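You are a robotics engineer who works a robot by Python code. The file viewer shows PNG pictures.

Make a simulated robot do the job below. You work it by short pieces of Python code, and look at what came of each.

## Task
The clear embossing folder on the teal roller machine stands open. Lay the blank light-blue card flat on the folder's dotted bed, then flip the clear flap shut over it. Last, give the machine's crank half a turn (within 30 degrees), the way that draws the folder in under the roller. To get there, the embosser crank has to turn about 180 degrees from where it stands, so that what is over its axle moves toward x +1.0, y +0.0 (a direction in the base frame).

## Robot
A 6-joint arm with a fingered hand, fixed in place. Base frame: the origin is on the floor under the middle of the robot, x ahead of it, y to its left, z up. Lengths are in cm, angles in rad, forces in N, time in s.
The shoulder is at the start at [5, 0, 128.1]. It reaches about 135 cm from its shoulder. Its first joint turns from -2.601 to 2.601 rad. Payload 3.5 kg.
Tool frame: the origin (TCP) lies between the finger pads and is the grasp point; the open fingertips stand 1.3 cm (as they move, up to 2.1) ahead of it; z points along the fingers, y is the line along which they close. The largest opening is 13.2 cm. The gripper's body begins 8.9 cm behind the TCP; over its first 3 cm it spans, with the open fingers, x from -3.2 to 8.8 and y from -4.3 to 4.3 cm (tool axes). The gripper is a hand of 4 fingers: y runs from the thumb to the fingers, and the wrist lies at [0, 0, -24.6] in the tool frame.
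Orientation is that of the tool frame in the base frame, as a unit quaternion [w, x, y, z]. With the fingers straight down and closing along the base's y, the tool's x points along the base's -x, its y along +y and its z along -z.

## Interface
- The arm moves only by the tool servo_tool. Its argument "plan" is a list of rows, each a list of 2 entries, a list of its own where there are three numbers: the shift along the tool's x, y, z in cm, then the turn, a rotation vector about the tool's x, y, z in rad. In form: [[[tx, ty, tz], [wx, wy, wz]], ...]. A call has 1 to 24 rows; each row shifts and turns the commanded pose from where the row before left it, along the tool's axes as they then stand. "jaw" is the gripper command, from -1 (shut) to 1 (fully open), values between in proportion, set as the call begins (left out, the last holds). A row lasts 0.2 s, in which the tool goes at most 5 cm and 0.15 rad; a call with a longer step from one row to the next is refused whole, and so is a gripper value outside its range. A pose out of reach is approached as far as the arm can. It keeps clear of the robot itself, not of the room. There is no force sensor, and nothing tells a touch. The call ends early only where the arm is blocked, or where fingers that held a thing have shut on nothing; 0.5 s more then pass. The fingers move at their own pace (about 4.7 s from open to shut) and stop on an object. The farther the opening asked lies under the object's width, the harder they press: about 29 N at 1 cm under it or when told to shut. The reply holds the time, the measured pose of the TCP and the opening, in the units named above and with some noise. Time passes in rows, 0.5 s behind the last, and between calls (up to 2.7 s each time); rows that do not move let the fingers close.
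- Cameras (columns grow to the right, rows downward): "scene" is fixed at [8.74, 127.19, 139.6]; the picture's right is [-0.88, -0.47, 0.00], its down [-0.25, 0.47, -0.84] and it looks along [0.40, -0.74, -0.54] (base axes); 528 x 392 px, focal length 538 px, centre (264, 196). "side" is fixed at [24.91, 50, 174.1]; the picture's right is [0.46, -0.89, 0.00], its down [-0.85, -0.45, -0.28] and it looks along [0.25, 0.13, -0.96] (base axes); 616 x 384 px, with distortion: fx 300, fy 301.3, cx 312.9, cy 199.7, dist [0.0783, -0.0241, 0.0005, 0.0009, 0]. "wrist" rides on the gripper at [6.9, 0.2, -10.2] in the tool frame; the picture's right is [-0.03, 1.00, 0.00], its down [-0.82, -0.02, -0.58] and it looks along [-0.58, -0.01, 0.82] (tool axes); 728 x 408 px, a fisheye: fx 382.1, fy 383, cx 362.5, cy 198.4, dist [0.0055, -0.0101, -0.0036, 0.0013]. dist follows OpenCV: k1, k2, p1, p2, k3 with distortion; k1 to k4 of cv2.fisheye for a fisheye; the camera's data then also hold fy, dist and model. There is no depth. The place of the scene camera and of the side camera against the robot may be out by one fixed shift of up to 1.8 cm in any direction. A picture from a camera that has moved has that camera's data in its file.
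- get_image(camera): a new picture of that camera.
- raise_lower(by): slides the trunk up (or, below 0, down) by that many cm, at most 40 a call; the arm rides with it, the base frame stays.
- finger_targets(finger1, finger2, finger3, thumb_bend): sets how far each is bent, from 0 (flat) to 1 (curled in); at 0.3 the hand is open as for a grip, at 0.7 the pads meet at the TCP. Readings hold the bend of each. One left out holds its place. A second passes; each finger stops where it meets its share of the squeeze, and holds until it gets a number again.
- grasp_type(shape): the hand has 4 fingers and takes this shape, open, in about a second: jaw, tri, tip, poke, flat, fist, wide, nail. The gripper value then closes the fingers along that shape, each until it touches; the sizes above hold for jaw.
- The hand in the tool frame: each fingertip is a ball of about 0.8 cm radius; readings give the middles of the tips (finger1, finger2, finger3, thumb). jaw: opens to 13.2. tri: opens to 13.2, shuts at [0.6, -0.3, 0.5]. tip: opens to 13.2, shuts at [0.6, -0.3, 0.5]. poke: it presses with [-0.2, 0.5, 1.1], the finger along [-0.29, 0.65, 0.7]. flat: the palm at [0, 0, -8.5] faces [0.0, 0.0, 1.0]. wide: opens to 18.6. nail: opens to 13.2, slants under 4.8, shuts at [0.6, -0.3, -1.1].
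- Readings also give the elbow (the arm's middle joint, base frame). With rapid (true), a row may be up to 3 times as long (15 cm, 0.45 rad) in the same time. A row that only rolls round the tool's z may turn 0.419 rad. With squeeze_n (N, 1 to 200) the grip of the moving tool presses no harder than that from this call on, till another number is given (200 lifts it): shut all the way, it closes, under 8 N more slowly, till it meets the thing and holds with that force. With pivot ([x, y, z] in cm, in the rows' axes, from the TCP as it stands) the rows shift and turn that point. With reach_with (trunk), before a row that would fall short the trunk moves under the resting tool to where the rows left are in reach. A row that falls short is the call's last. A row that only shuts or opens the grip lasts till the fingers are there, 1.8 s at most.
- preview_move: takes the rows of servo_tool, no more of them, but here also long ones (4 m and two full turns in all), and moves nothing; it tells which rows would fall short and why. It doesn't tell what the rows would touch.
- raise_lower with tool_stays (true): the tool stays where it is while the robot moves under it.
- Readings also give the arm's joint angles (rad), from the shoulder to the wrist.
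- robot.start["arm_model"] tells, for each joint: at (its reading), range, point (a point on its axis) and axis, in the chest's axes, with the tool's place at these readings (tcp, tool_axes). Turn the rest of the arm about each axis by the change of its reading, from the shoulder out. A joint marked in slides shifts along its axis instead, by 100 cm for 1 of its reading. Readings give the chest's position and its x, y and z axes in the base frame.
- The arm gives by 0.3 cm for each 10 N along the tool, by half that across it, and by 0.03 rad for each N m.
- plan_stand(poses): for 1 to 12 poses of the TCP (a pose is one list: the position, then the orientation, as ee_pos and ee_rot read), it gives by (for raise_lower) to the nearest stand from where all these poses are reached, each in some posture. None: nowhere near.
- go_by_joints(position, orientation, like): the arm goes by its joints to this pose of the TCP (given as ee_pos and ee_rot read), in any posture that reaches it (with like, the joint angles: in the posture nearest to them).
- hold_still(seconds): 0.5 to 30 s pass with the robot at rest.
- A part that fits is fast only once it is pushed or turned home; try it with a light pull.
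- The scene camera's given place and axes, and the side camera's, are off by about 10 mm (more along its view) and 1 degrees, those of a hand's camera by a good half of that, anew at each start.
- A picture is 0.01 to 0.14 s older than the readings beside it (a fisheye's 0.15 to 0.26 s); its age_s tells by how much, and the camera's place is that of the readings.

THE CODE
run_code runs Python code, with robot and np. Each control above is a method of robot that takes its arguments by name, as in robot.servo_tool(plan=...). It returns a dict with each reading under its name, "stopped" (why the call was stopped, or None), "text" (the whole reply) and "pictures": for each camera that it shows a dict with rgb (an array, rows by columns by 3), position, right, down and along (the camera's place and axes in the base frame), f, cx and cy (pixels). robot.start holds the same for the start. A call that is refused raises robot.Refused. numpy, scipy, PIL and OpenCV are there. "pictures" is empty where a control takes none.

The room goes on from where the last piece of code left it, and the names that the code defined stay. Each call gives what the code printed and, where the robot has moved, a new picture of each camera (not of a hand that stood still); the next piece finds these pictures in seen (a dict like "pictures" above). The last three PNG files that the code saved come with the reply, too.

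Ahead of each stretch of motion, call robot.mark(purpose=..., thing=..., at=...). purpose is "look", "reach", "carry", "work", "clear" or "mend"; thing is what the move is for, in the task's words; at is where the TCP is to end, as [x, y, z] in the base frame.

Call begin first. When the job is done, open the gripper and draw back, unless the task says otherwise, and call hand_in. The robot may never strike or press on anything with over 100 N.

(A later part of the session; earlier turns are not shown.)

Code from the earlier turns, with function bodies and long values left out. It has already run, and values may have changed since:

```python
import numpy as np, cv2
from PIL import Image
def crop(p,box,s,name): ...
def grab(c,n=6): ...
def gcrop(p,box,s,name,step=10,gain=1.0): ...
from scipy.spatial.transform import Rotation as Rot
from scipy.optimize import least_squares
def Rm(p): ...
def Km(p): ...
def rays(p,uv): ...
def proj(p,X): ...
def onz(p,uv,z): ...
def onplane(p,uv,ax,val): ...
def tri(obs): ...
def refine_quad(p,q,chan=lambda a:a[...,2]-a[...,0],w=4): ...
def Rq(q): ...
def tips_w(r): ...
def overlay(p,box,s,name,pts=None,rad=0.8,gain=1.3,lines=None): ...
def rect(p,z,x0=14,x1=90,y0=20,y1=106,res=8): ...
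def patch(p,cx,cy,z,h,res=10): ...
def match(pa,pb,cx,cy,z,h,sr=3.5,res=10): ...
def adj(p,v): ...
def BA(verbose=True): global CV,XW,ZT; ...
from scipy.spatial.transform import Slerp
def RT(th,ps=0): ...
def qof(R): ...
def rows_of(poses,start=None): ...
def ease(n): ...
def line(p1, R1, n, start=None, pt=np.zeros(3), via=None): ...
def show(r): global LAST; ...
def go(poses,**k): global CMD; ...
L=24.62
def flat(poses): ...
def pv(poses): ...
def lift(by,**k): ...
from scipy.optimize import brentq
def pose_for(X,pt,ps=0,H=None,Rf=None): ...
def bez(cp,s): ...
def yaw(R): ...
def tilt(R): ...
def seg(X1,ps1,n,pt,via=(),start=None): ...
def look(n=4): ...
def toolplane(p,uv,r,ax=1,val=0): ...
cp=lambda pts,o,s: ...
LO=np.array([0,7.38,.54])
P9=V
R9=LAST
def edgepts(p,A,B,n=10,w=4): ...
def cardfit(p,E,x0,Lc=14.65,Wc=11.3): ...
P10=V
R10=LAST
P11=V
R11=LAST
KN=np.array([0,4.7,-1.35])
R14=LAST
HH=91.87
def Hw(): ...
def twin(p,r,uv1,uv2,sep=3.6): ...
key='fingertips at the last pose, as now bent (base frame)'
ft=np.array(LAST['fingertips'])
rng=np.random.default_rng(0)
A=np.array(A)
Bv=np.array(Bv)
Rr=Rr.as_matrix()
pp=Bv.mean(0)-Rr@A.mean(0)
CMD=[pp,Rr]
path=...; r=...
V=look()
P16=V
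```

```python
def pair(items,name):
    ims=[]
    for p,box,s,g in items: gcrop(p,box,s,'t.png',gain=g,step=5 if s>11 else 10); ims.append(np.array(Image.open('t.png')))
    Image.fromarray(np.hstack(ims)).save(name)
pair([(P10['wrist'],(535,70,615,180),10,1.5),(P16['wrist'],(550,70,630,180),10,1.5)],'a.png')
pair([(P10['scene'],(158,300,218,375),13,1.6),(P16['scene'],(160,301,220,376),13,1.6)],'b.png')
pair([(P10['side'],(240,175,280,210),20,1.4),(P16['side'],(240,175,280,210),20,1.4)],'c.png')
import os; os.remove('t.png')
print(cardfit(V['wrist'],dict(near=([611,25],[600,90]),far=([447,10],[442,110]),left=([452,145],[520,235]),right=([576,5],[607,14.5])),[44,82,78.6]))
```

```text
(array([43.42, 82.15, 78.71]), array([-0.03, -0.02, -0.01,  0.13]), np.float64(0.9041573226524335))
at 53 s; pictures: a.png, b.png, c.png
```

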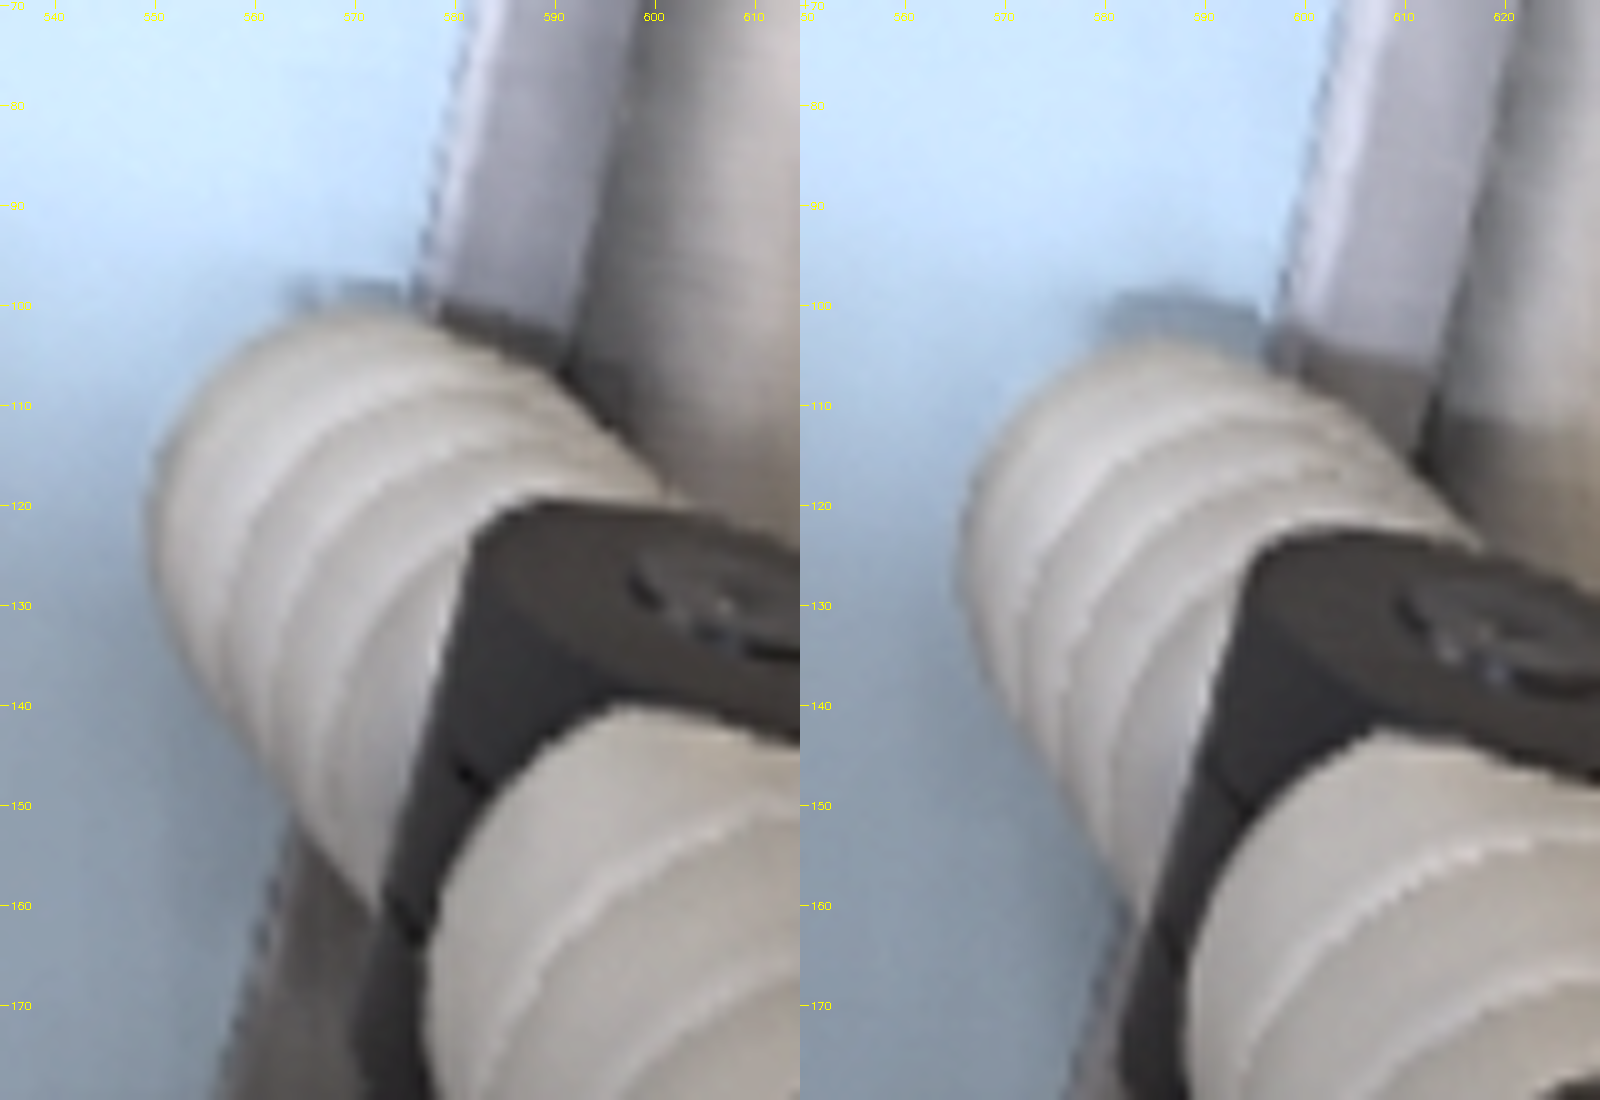

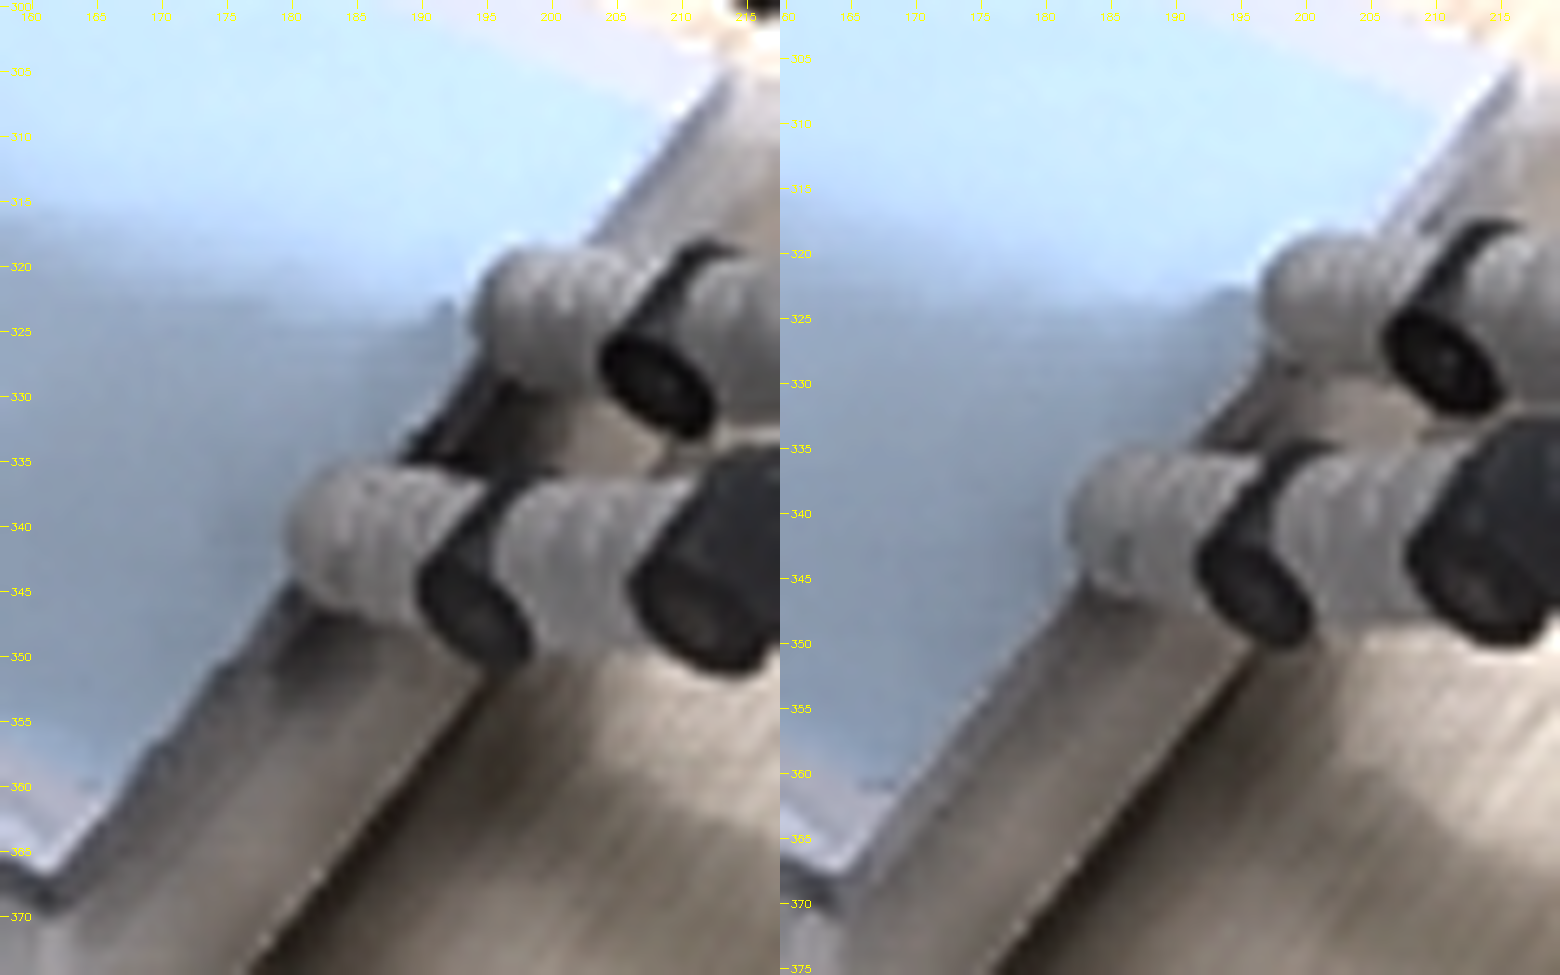

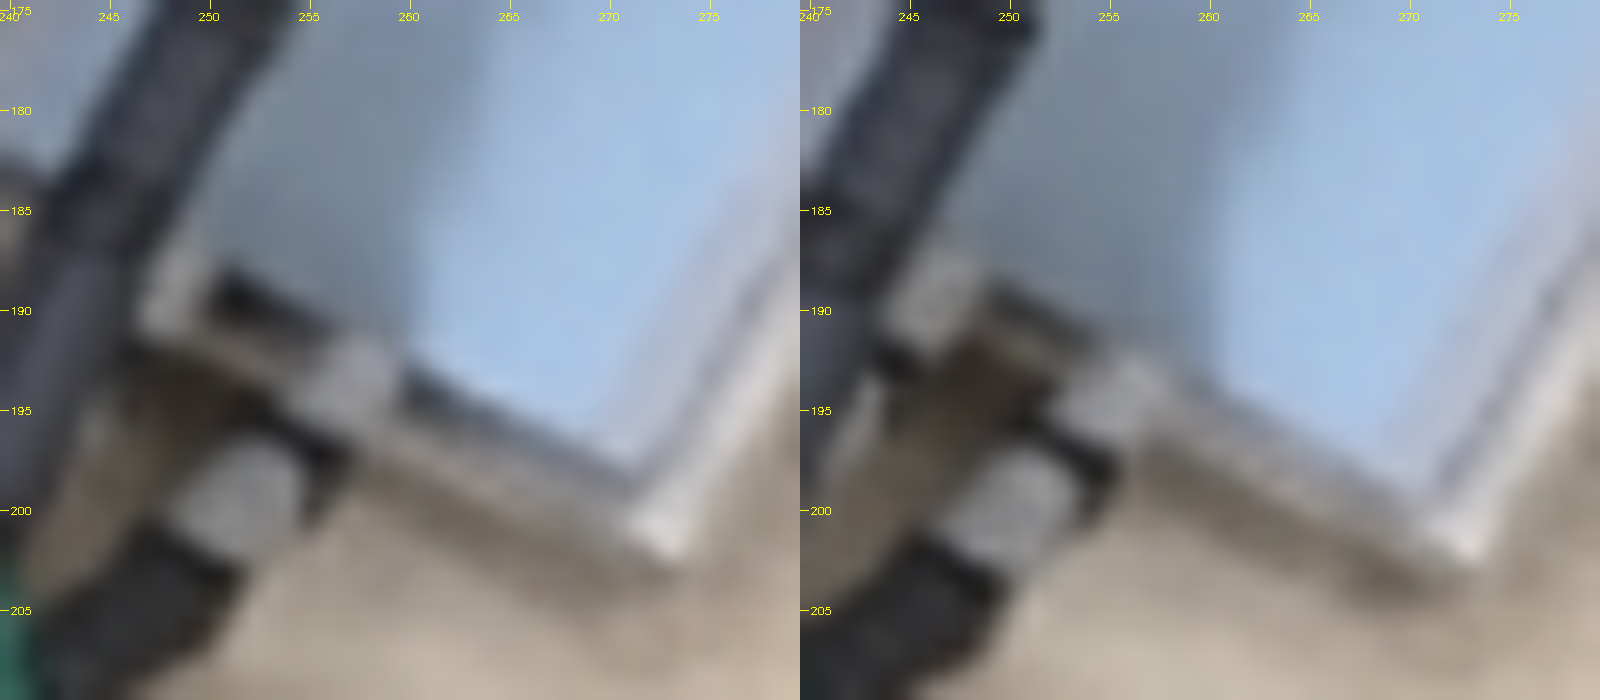

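```python
path=[pose_for([x,82.05,z],LO,0) for x,z in[(43.03,79.8),(43.05,79.55)]]
r=go(path); print(tips_w(r),r['chest axes'])
V=look(); P17=V; R17=LAST
pair([(P16['wrist'],(550,70,630,180),10,1.5),(P17['wrist'],(550,70,630,180),10,1.5)],'a.png')
pair([(P16['scene'],(160,301,220,376),13,1.6),(P17['scene'],(160,301,220,376),13,1.6)],'b.png'); os.remove('t.png')
```

```text
t 53.6 stop None pos [43.91, 82.1, 86.81] err [-0.11  0.05 -0.08] roterr deg [ 0.23 -0.09 -0.02] w 13.03 bend [0.3, 0.3, 0.3, 0.31] 
 tips [[1.85, 7.54, 0.55], [-1.8, 7.41, 0.5], [-1.78, -7.4, 0.46], [1.84, -7.41, 0.52]] 
 q [-1.393, 0.0, 0.182, 0.173, -1.365, -1.395, -1.604]
[[42.93 80.28 79.31]
 [42.91 83.93 79.46]
 [45.85 83.85 93.97]
 [45.91 80.23 93.96]] [[1.0, 0.0, 0.0], [0.0, 1.0, 0.0], [0.0, 0.0, 1.0]]
at 54 s; pictures: scene, wrist, side, a.png, b.png
```

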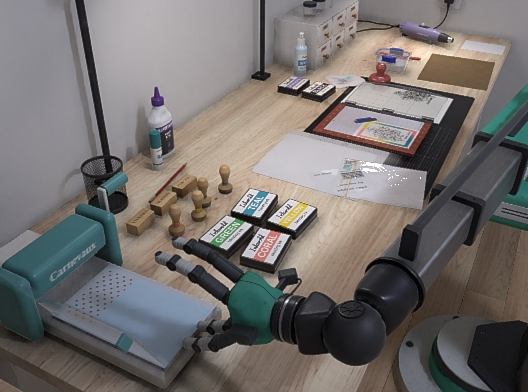

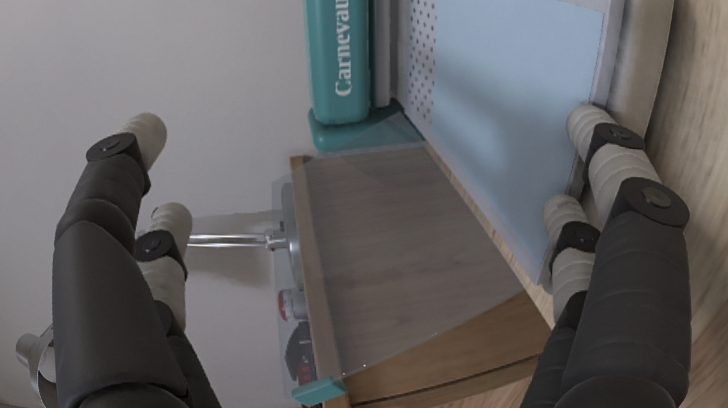

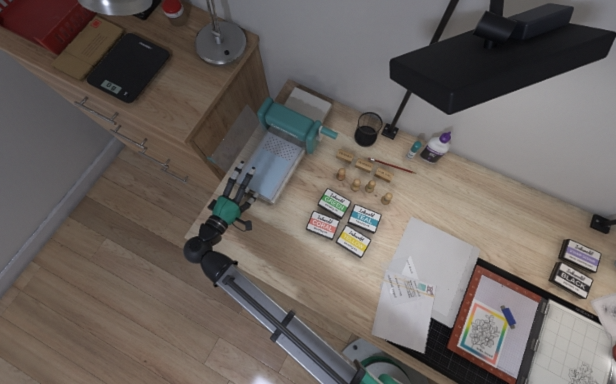

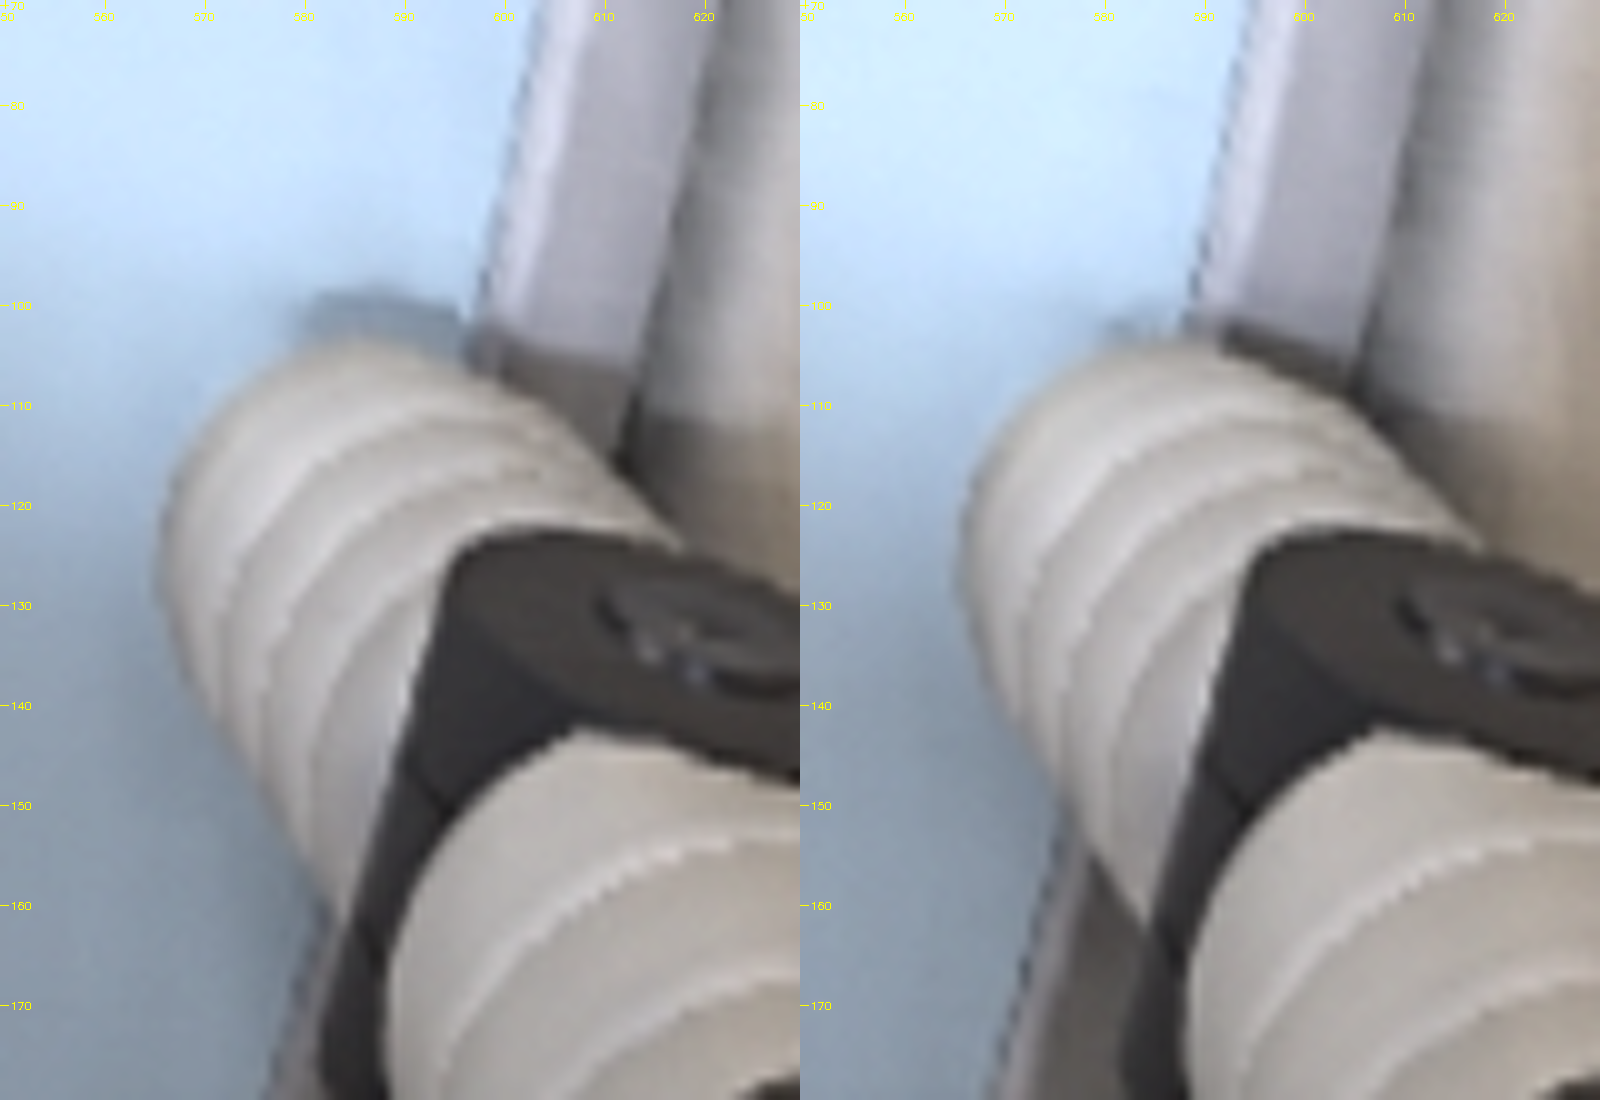

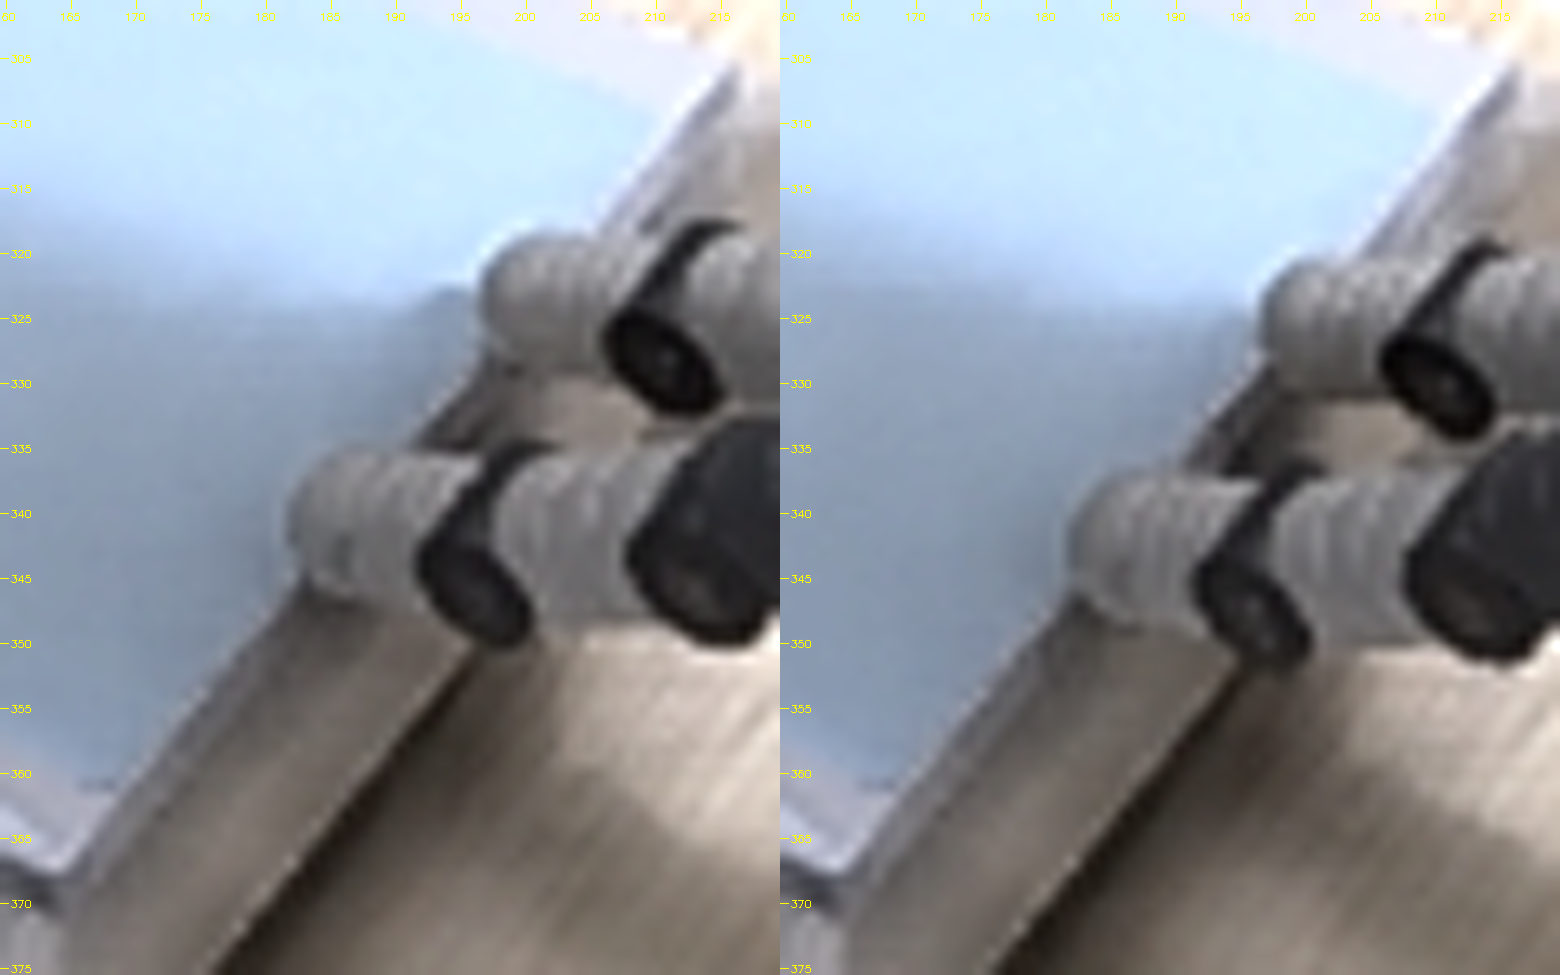

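```python
path=[pose_for([x,82.05,z],LO,0) for x,z in[(43.05,80.0),(43.15,80.25),(43.42,80.2),(43.47,79.9),(43.47,79.55)]]
r=go(path); print(tips_w(r),r['chest axes'])
V=look(); P18=V; R18=LAST
pair([(P17['wrist'],(550,70,630,180),10,1.5),(P18['wrist'],(550,70,630,180),10,1.5)],'a.png')
pair([(P17['scene'],(160,301,220,376),13,1.6),(P18['scene'],(160,301,220,376),13,1.6)],'b.png'); os.remove('t.png')
```

```text
t 55.1 stop None pos [44.45, 82.07, 86.82] err [ 0.01  0.02 -0.07] roterr deg [-0.05  0.32  0.06] w 13.13 bend [0.31, 0.31, 0.3, 0.3] 
 tips [[1.77, 7.14, 0.61], [-1.84, 7.23, 0.55], [-1.78, -7.4, 0.46], [1.84, -7.41, 0.52]] 
 q [-1.386, 0.0, 0.182, 0.173, -1.358, -1.391, -1.611]
[[43.56 80.29 79.71]
 [43.48 83.9  79.63]
 [46.44 83.86 93.96]
 [46.5  80.24 93.96]] [[1.0, 0.0, 0.0001], [0.0, 1.0, 0.0002], [-0.0001, -0.0002, 1.0]]
at 55 s; pictures: scene, wrist, side, a.png, b.png
```

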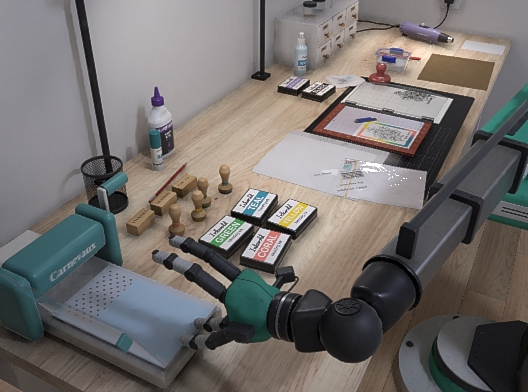

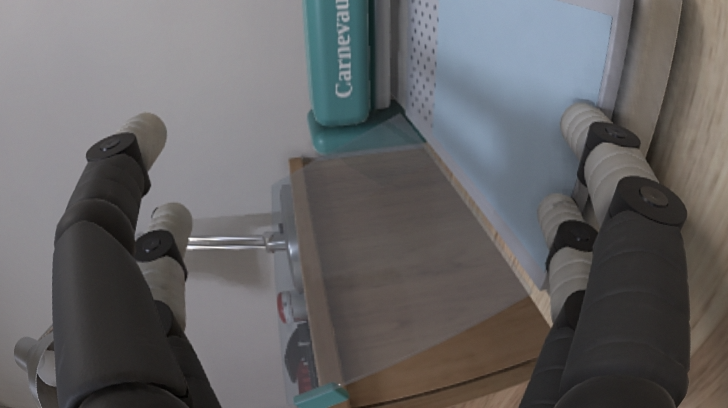

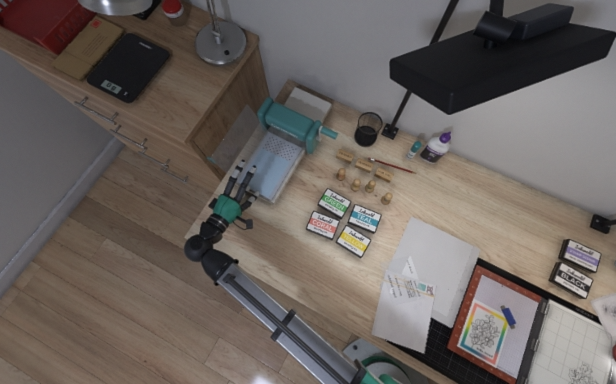

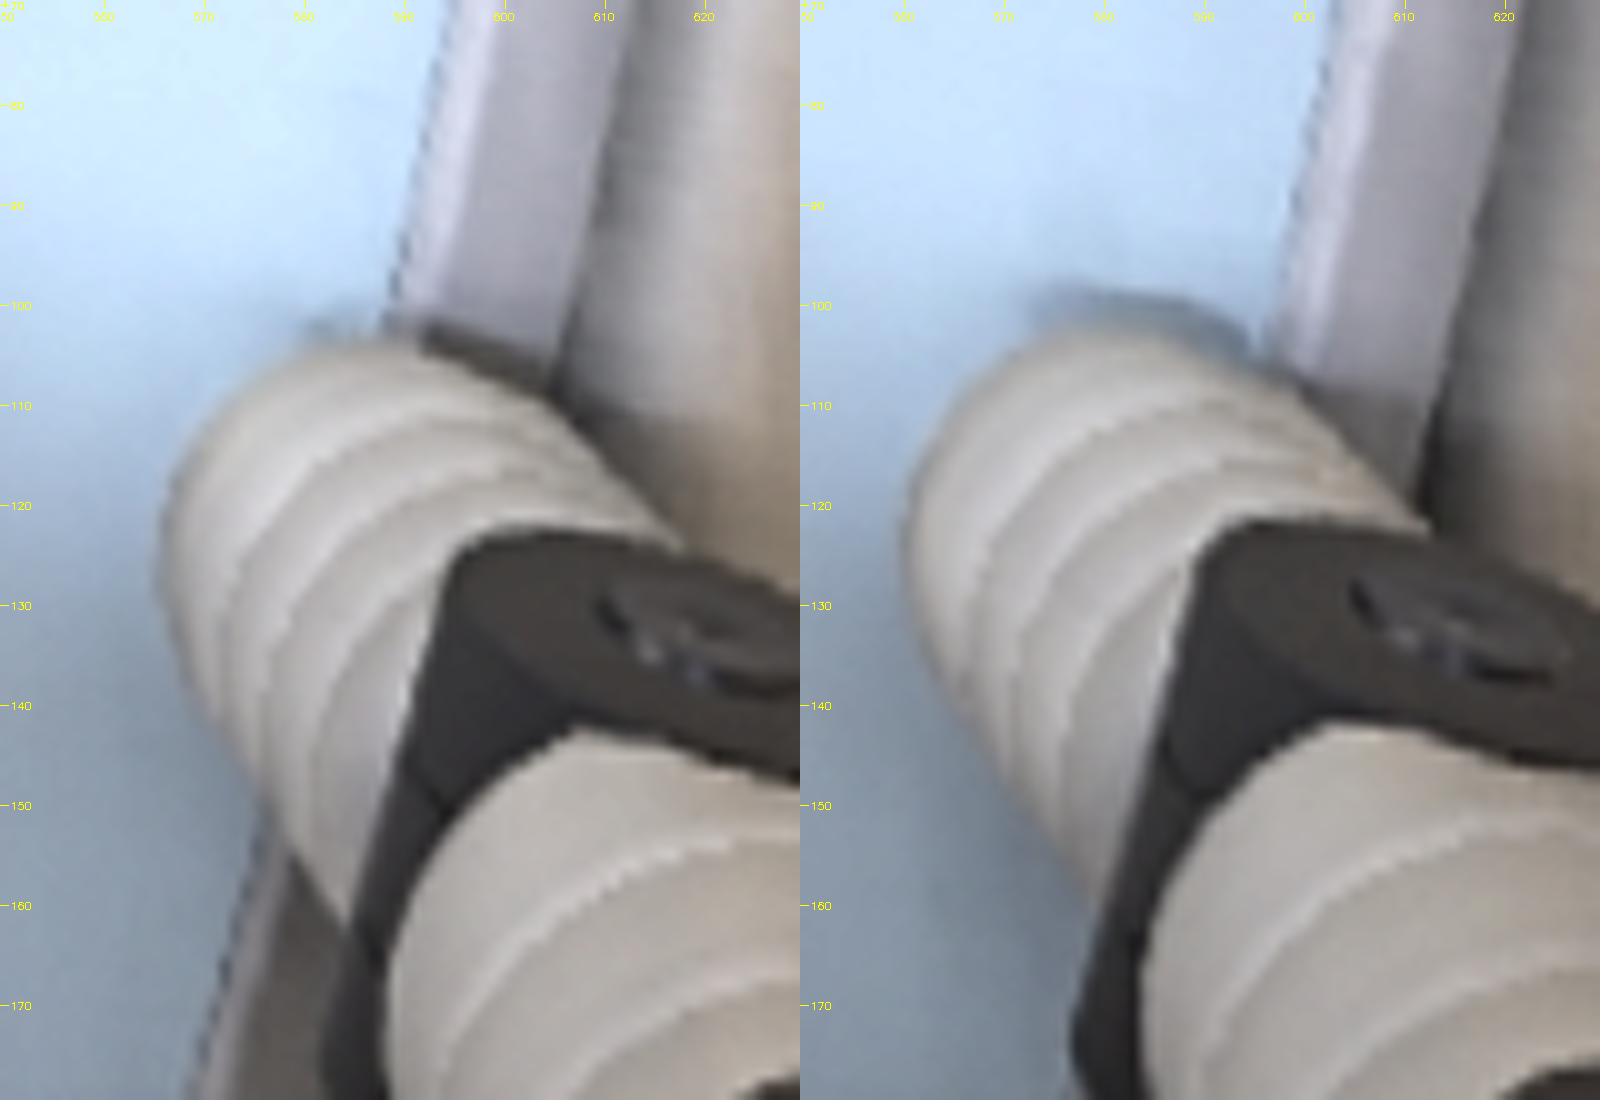

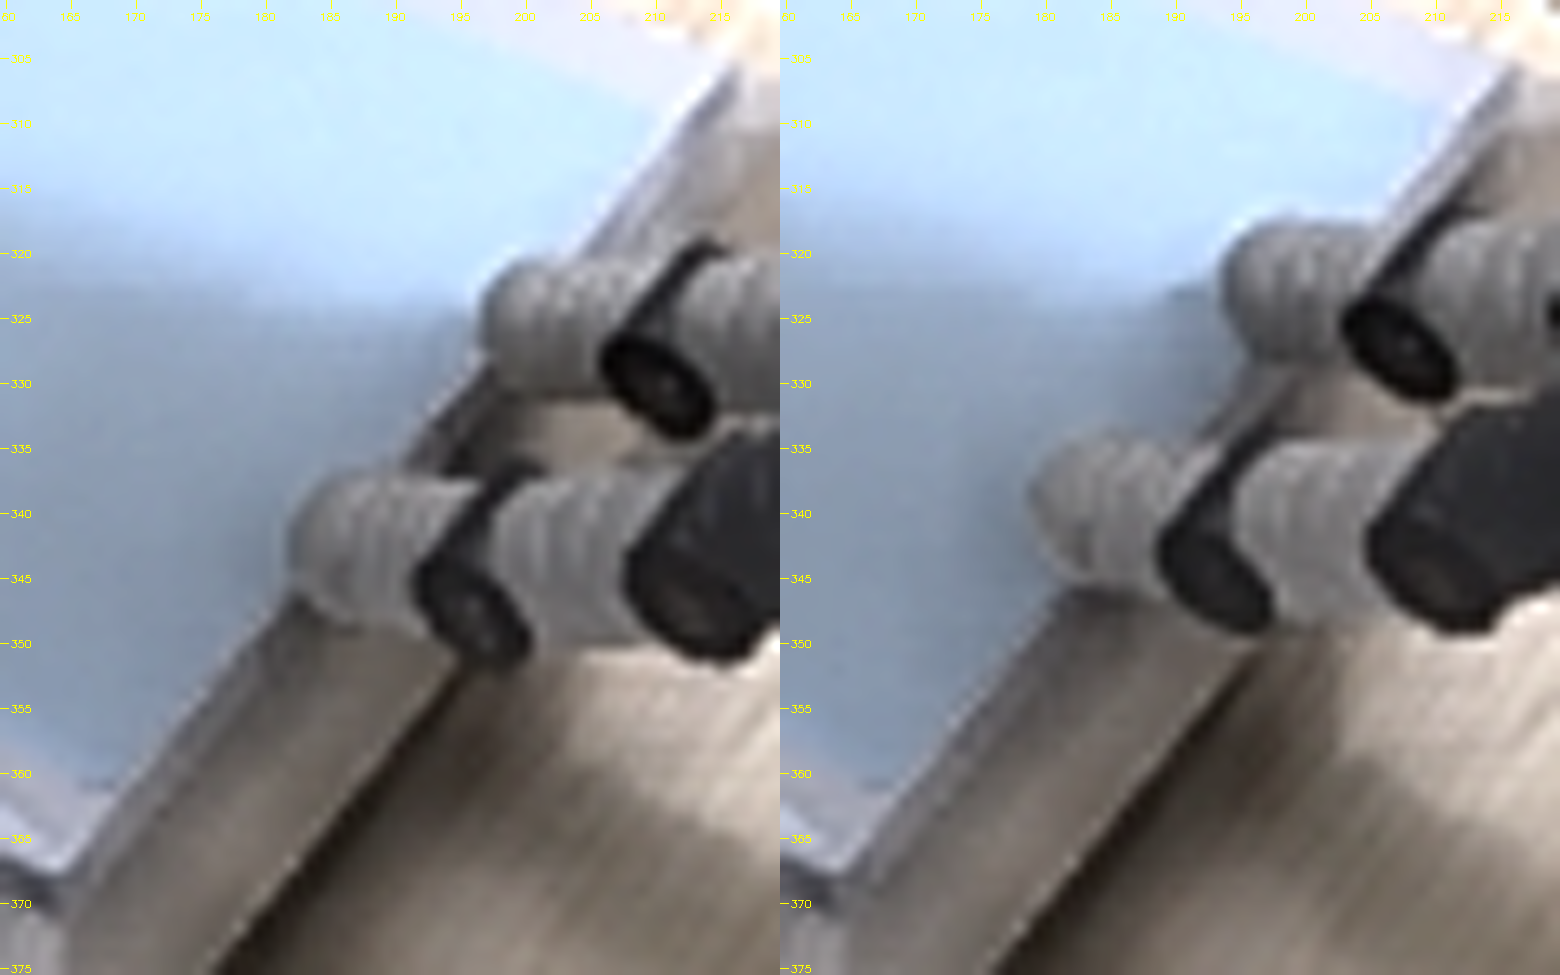

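```python
path=[pose_for([x,82.05,79.55],LO,0) for x in[43.7,44.0,44.25,44.45]]
robot.mark(purpose='work',thing='light-blue card',at=pose_for([49.0,82.05,79.55],LO,0)[0].tolist())
r=go(path); print(tips_w(r),r['chest axes'])
V=look(); P19=V; R19=LAST
pair([(P18['wrist'],(520,0,680,310),4,1.5),(P19['wrist'],(520,0,680,310),4,1.5)],'a.png'); os.remove('t.png')
```

```text
t 56.4 stop None pos [45.25, 81.93, 86.82] err [-0.17 -0.12 -0.07] roterr deg [-0.06  0.43 -0.05] w 13.14 bend [0.31, 0.31, 0.3, 0.3] 
 tips [[1.77, 7.14, 0.61], [-1.84, 7.23, 0.55], [-1.78, -7.4, 0.46], [1.87, -7.41, 0.59]] 
 q [-1.375, 0.0, 0.183, 0.175, -1.354, -1.381, -1.614]
[[44.35 80.15 79.71]
 [44.27 83.76 79.63]
 [47.25 83.72 93.96]
 [47.38 80.07 93.94]] [[1.0, 0.0, 0.0004], [0.0, 1.0, 0.0006], [-0.0004, -0.0006, 1.0]]
at 57 s; pictures: scene, wrist, side, a.png
```

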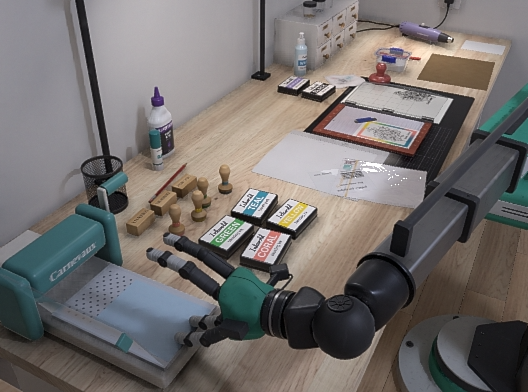

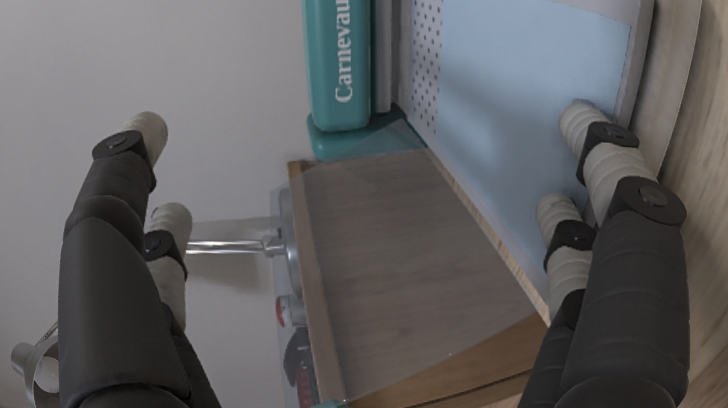

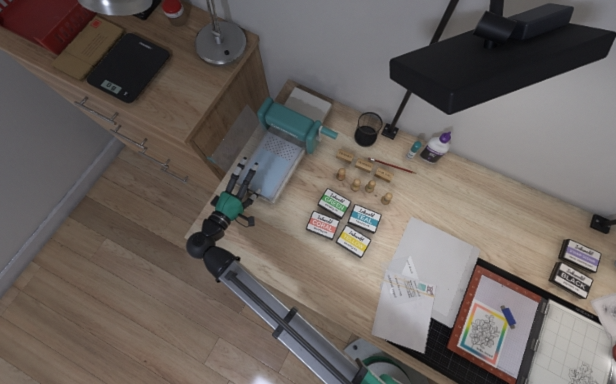

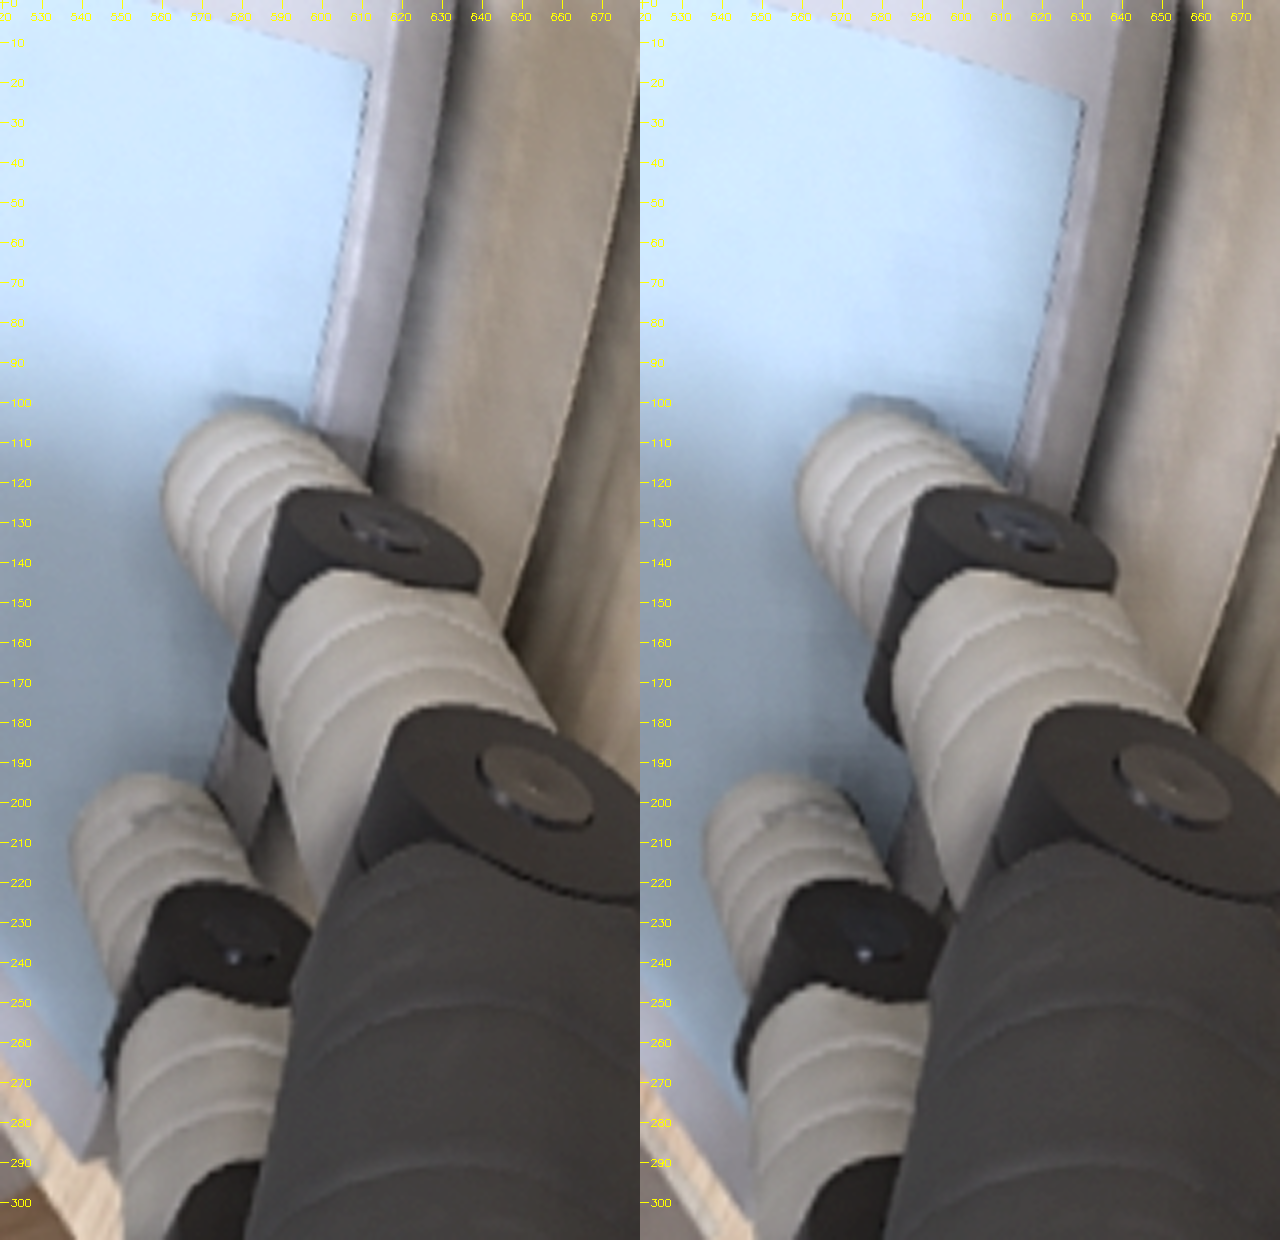

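```python
def hand_spheres(u):
    us=[.6,3.65,5.7,7.4]
    I=lambda v:np.interp(u,us,v)
    ch=np.array([[2.8,-8.9],[I([3.9,5.6,6.1,6.1]),I([-3.9,-4.6,-4.9,-4.8])],[I([2.2,5.0,6.4,7.1]),I([-1,-1.3,-1.5,-1.6])],[u,.54]])
    S_=[]
    for sx in(1.8,-1.8):
        for sy in(1,-1):
            nm={(1.8,1):'f1',(-1.8,1):'f2',(-1.8,-1):'f3',(1.8,-1):'th'}[(sx,sy)]
            for i,rr in enumerate((1.05,.92,.86)):
                for t in np.linspace(0,1,5): y,z=ch[i]*(1-t)+ch[i+1]*t; S_.append((sx,sy*y,z,rr,nm+'_%d'%i))
    for x in(-2.5,0,2.5):
        for y in(-3.5,0,3.5):
            for z in(-9.8,-12,-14): S_.append((x,y,z,1.1,'body'))
    for z in(-16,-19,-22,-24.6): S_.append((0,0,z,4.6,'wrist'))
    for x in(-4,-5.3):
        for z in(-11,-13): S_.append((x,0,z,1.2,'box'))
    S_+=[(7.7,0,-11.2,1.9,'cam'),(5,0,-11.5,1,'cam'),(8,0,-13.5,1.2,'cam')]
    return np.array([s[:4] for s in S_]),[s[4] for s in S_]
def sdbox(X,lo,hi):
    lo,hi=np.array(lo),np.array(hi); q=np.abs(X-(lo+hi)/2)-(hi-lo)/2
    return np.linalg.norm(np.maximum(q,0),axis=1)+np.minimum(q.max(1),0)
def sdflap(X,phi=114):
    a=np.radians(phi); d=X-[0,88.85,78.8]; Y=np.c_[d[:,0],-d[:,1]*np.cos(a)+d[:,2]*np.sin(a),d[:,1]*np.sin(a)+d[:,2]*np.cos(a)]
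    return sdbox(Y,[43,0,-.3],[65,14,.3])
OB=dict(table=lambda X:sdbox(X,[19.7,-80,71],[89,95,75.0]),bed=lambda X:sdbox(X,[42.5,74.1,75],[87,89.7,78.7]),machine=lambda X:sdbox(X,[64.3,71.3,75],[74,93,86.8]),flap=sdflap,
        pads=lambda X:sdbox(X,[40,40,75],[57,61.5,77.2]),stamps=lambda X:sdbox(X,[60.5,39,75],[66,60.7,81.5]))
def clear(poses,u,ob=None):
    out={}
    for i,(p,R) in enumerate(poses):
        Sx,nm=hand_spheres(u[i] if np.ndim(u) else u); X=p+Sx[:,:3]@R.T
        for k,f in (ob or OB).items():
            d=f(X)-Sx[:,3]; j=d.argmin()
            if k not in out or d[j]<out[k][0]: out[k]=(round(float(d[j]),2),nm[j],i)
    print(out)
def RB(b): return RT(90+b,-90)
def padpose(X,H=None):
    H=HH if H is None else H
    b=brentq(lambda b:H+(RB(b)@(LO+[0,0,L]))[2]-X[2],-10,60); return np.array(X,float)-RB(b)@LO,RB(b)
H2=HH+11; st=[CMD[0]+[0,0,11],CMD[1]]
e=padpose([47.0,82.1,80.2],H2)
pth=[(np.array([p[0],p[1],H2+L*R[2,2]]),R) for p,R in line([47.0,82.1,80.2],e[1],20,start=st,pt=LO)]
print(np.array([p+R@LO for p,R in pth])[:,2]); print(np.array([p+R@[0,-7.4,.5] for p,R in pth])[-8:])
clear(pth,7.4); print(max(np.linalg.norm(b) for a,b in rows_of(pth,st)))
```

```text
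[89.92 89.04 87.95 86.7  85.35 83.94 82.56 81.27 80.12 79.17 78.46 78.01
 77.81 77.85 78.08 78.46 78.92 79.41 79.85 80.2 ]
[[51.56 68.64 80.82]
 [50.9  68.11 79.46]
 [50.16 67.77 78.42]
 [49.4  67.59 77.68]
 [48.65 67.54 77.19]
 [47.98 67.57 76.9 ]
 [47.41 67.65 76.76]
 [47.   67.74 76.71]]
{'table': (0.81, 'th_2', 18), 'bed': (-2.27, 'f1_2', 12), 'machine': (9.59, 'f3_2', 9), 'flap': (4.5, 'f2_2', 9), 'pads': (4.92, 'th_2', 15), 'stamps': (10.41, 'f3_2', 13)}
0.13984478008280418
at 57 s; pictures: none, as the robot has not moved
```

```python
def fit_height(R,pt,X,H):
    v=R@(np.array(pt)+[0,0,L]); n=np.linalg.norm(v); e0=np.arcsin(-v[2]/n); e1=np.arcsin(np.clip((H-X[2])/n,-1,1))
    ax=np.cross([0,0,1],v); ax/=np.linalg.norm(ax); R2=Rot.from_rotvec(ax*(e1-e0)).as_matrix()@R
    return np.array(X)-R2@pt,R2
def swing(X1,R1,n,pt,via=(),start=None,H=None,Rvia=None):
    p0,R0=start or CMD; H=HH if H is None else H; pt=np.array(pt,float)
    sl=Slerp([0,1],Rot.from_matrix([R0,R1]))
    return [fit_height(sl(min(s,1)).as_matrix(),pt,bez([p0+R0@pt,*via,X1],s),H) for s in ease(n)]
pth=swing([47.0,82.1,80.2],e[1],20,LO,start=st,H=H2,via=[[46.5,82.1,83]])
clear(pth,7.4); mx=max(np.linalg.norm(b) for a,b in rows_of(pth,st)); print(mx)
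assert mx<.15
robot.mark(purpose='mend',thing='light-blue card',at=e[0].tolist())
r=lift(11); HH=H2
if pv(pth):
    r=go(pth); print(tips_w(r),r['chest axes'])
V=look(); P20=V; R20=LAST
overlay(V['scene'],(60,190,280,392),6,'b.png',tips_w(r),gain=1.4)
gcrop(V['wrist'],(0,0,728,408),2,'a.png',gain=1.4,step=50)
```

```text
{'table': (0.73, 'th_2', 17), 'bed': (0.64, 'f1_2', 19), 'machine': (11.07, 'f3_2', 13), 'flap': (5.71, 'f2_2', 18), 'pads': (5.26, 'th_1', 17), 'stamps': (10.17, 'f3_2', 13)}
0.22683875275372906
Traceback (most recent call last):
  File "code49", line 12, in <module>
    assert mx<.15
           ^^^^^^
AssertionError
at 57 s; pictures: none, as the robot has not moved
```

```python
def resample(f,n,wrot=33.):
    ss=np.linspace(0,1,201); Ps=[f(s) for s in ss]
    d=[max(np.linalg.norm(b[0]-a[0]),wrot*Rot.from_matrix(a[1].T@b[1]).magnitude()) for a,b in zip(Ps,Ps[1:])]
    c=np.r_[0,np.cumsum(d)]; v=np.minimum(1,np.minimum(np.arange(1,n+1),np.arange(n,0,-1))/3.); t=np.cumsum(v)/v.sum()
    return [f(min(1,np.interp(x*c[-1],c,ss))) for x in t]
def swing(X1,R1,n,pt,via=(),start=None,H=None):
    p0,R0=start or CMD; H=HH if H is None else H; pt=np.array(pt,float); sl=Slerp([0,1],Rot.from_matrix([R0,R1]))
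    return resample(lambda s:fit_height(sl(s).as_matrix(),pt,bez([p0+R0@pt,*via,X1],s),H),n)
pth=swing([47.0,82.1,80.2],e[1],19,LO,start=st,H=H2)
clear(pth,7.4); mx=max(np.linalg.norm(b) for a,b in rows_of(pth,st)); print(mx)
assert mx<.15
robot.mark(purpose='mend',thing='light-blue card',at=e[0].tolist())
r=lift(11); HH=H2
if pv(pth):
    r=go(pth); print(tips_w(r),r['chest axes'])
V=look(); P20=V; R20=LAST
overlay(V['scene'],(60,190,280,392),6,'b.png',tips_w(r),gain=1.4)
gcrop(V['wrist'],(0,0,728,408),2,'a.png',gain=1.4,step=50)
```

```text
{'table': (0.74, 'th_2', 16), 'bed': (0.64, 'f1_2', 18), 'machine': (11.13, 'box', 18), 'flap': (5.72, 'f1_2', 18), 'pads': (5.29, 'th_1', 17), 'stamps': (10.44, 'f3_2', 13)}
0.14280277594564214
t 58.3 stop None pos [45.43, 82.08, 97.73] err [ 0.01  0.03 -0.16] roterr deg [-0.05  0.09  0.06] w 13.17 bend [0.29, 0.29, 0.3, 0.28] 
 tips [[1.79, 7.56, 0.47], [-1.78, 7.53, 0.41], [-1.78, -7.4, 0.46], [1.87, -7.41, 0.59]] 
 q [-1.375, 0.0, 0.183, 0.175, -1.361, -1.381, -1.613]
 chest [-0.02, 0.04, 102.72]
max step 1.59 0.143 every row is in reach
fingertips at the last pose, as now bent (base frame): [[45.1, 82.2, 80.2], [48.7, 82.2, 80.2], [48.7, 67.8, 76.6], [45.0, 67.8, 76.5]]
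t 62.4 stop None pos [46.86, 74.61, 78.84] err [-0.14 -0.19 -0.12] roterr deg [0.08 0.23 0.03] w 13.17 bend [0.29, 0.29, 0.3, 0.28] 
 tips [[1.79, 7.56, 0.47], [-1.78, 7.53, 0.41], [-1.78, -7.4, 0.46], [1.87, -7.41, 0.59]] 
 q [-1.023, 0.0, 0.168, 0.159, 0.131, -1.367, -0.56]
[[45.07 82.06 80.21]
 [48.64 82.02 80.24]
 [48.63 67.54 76.61]
 [44.98 67.56 76.5 ]] [[1.0, 0.0, 0.0], [0.0, 1.0, 0.0], [0.0, 0.0, 1.0]]
at 62 s; pictures: scene, wrist, side, b.png, a.png
```

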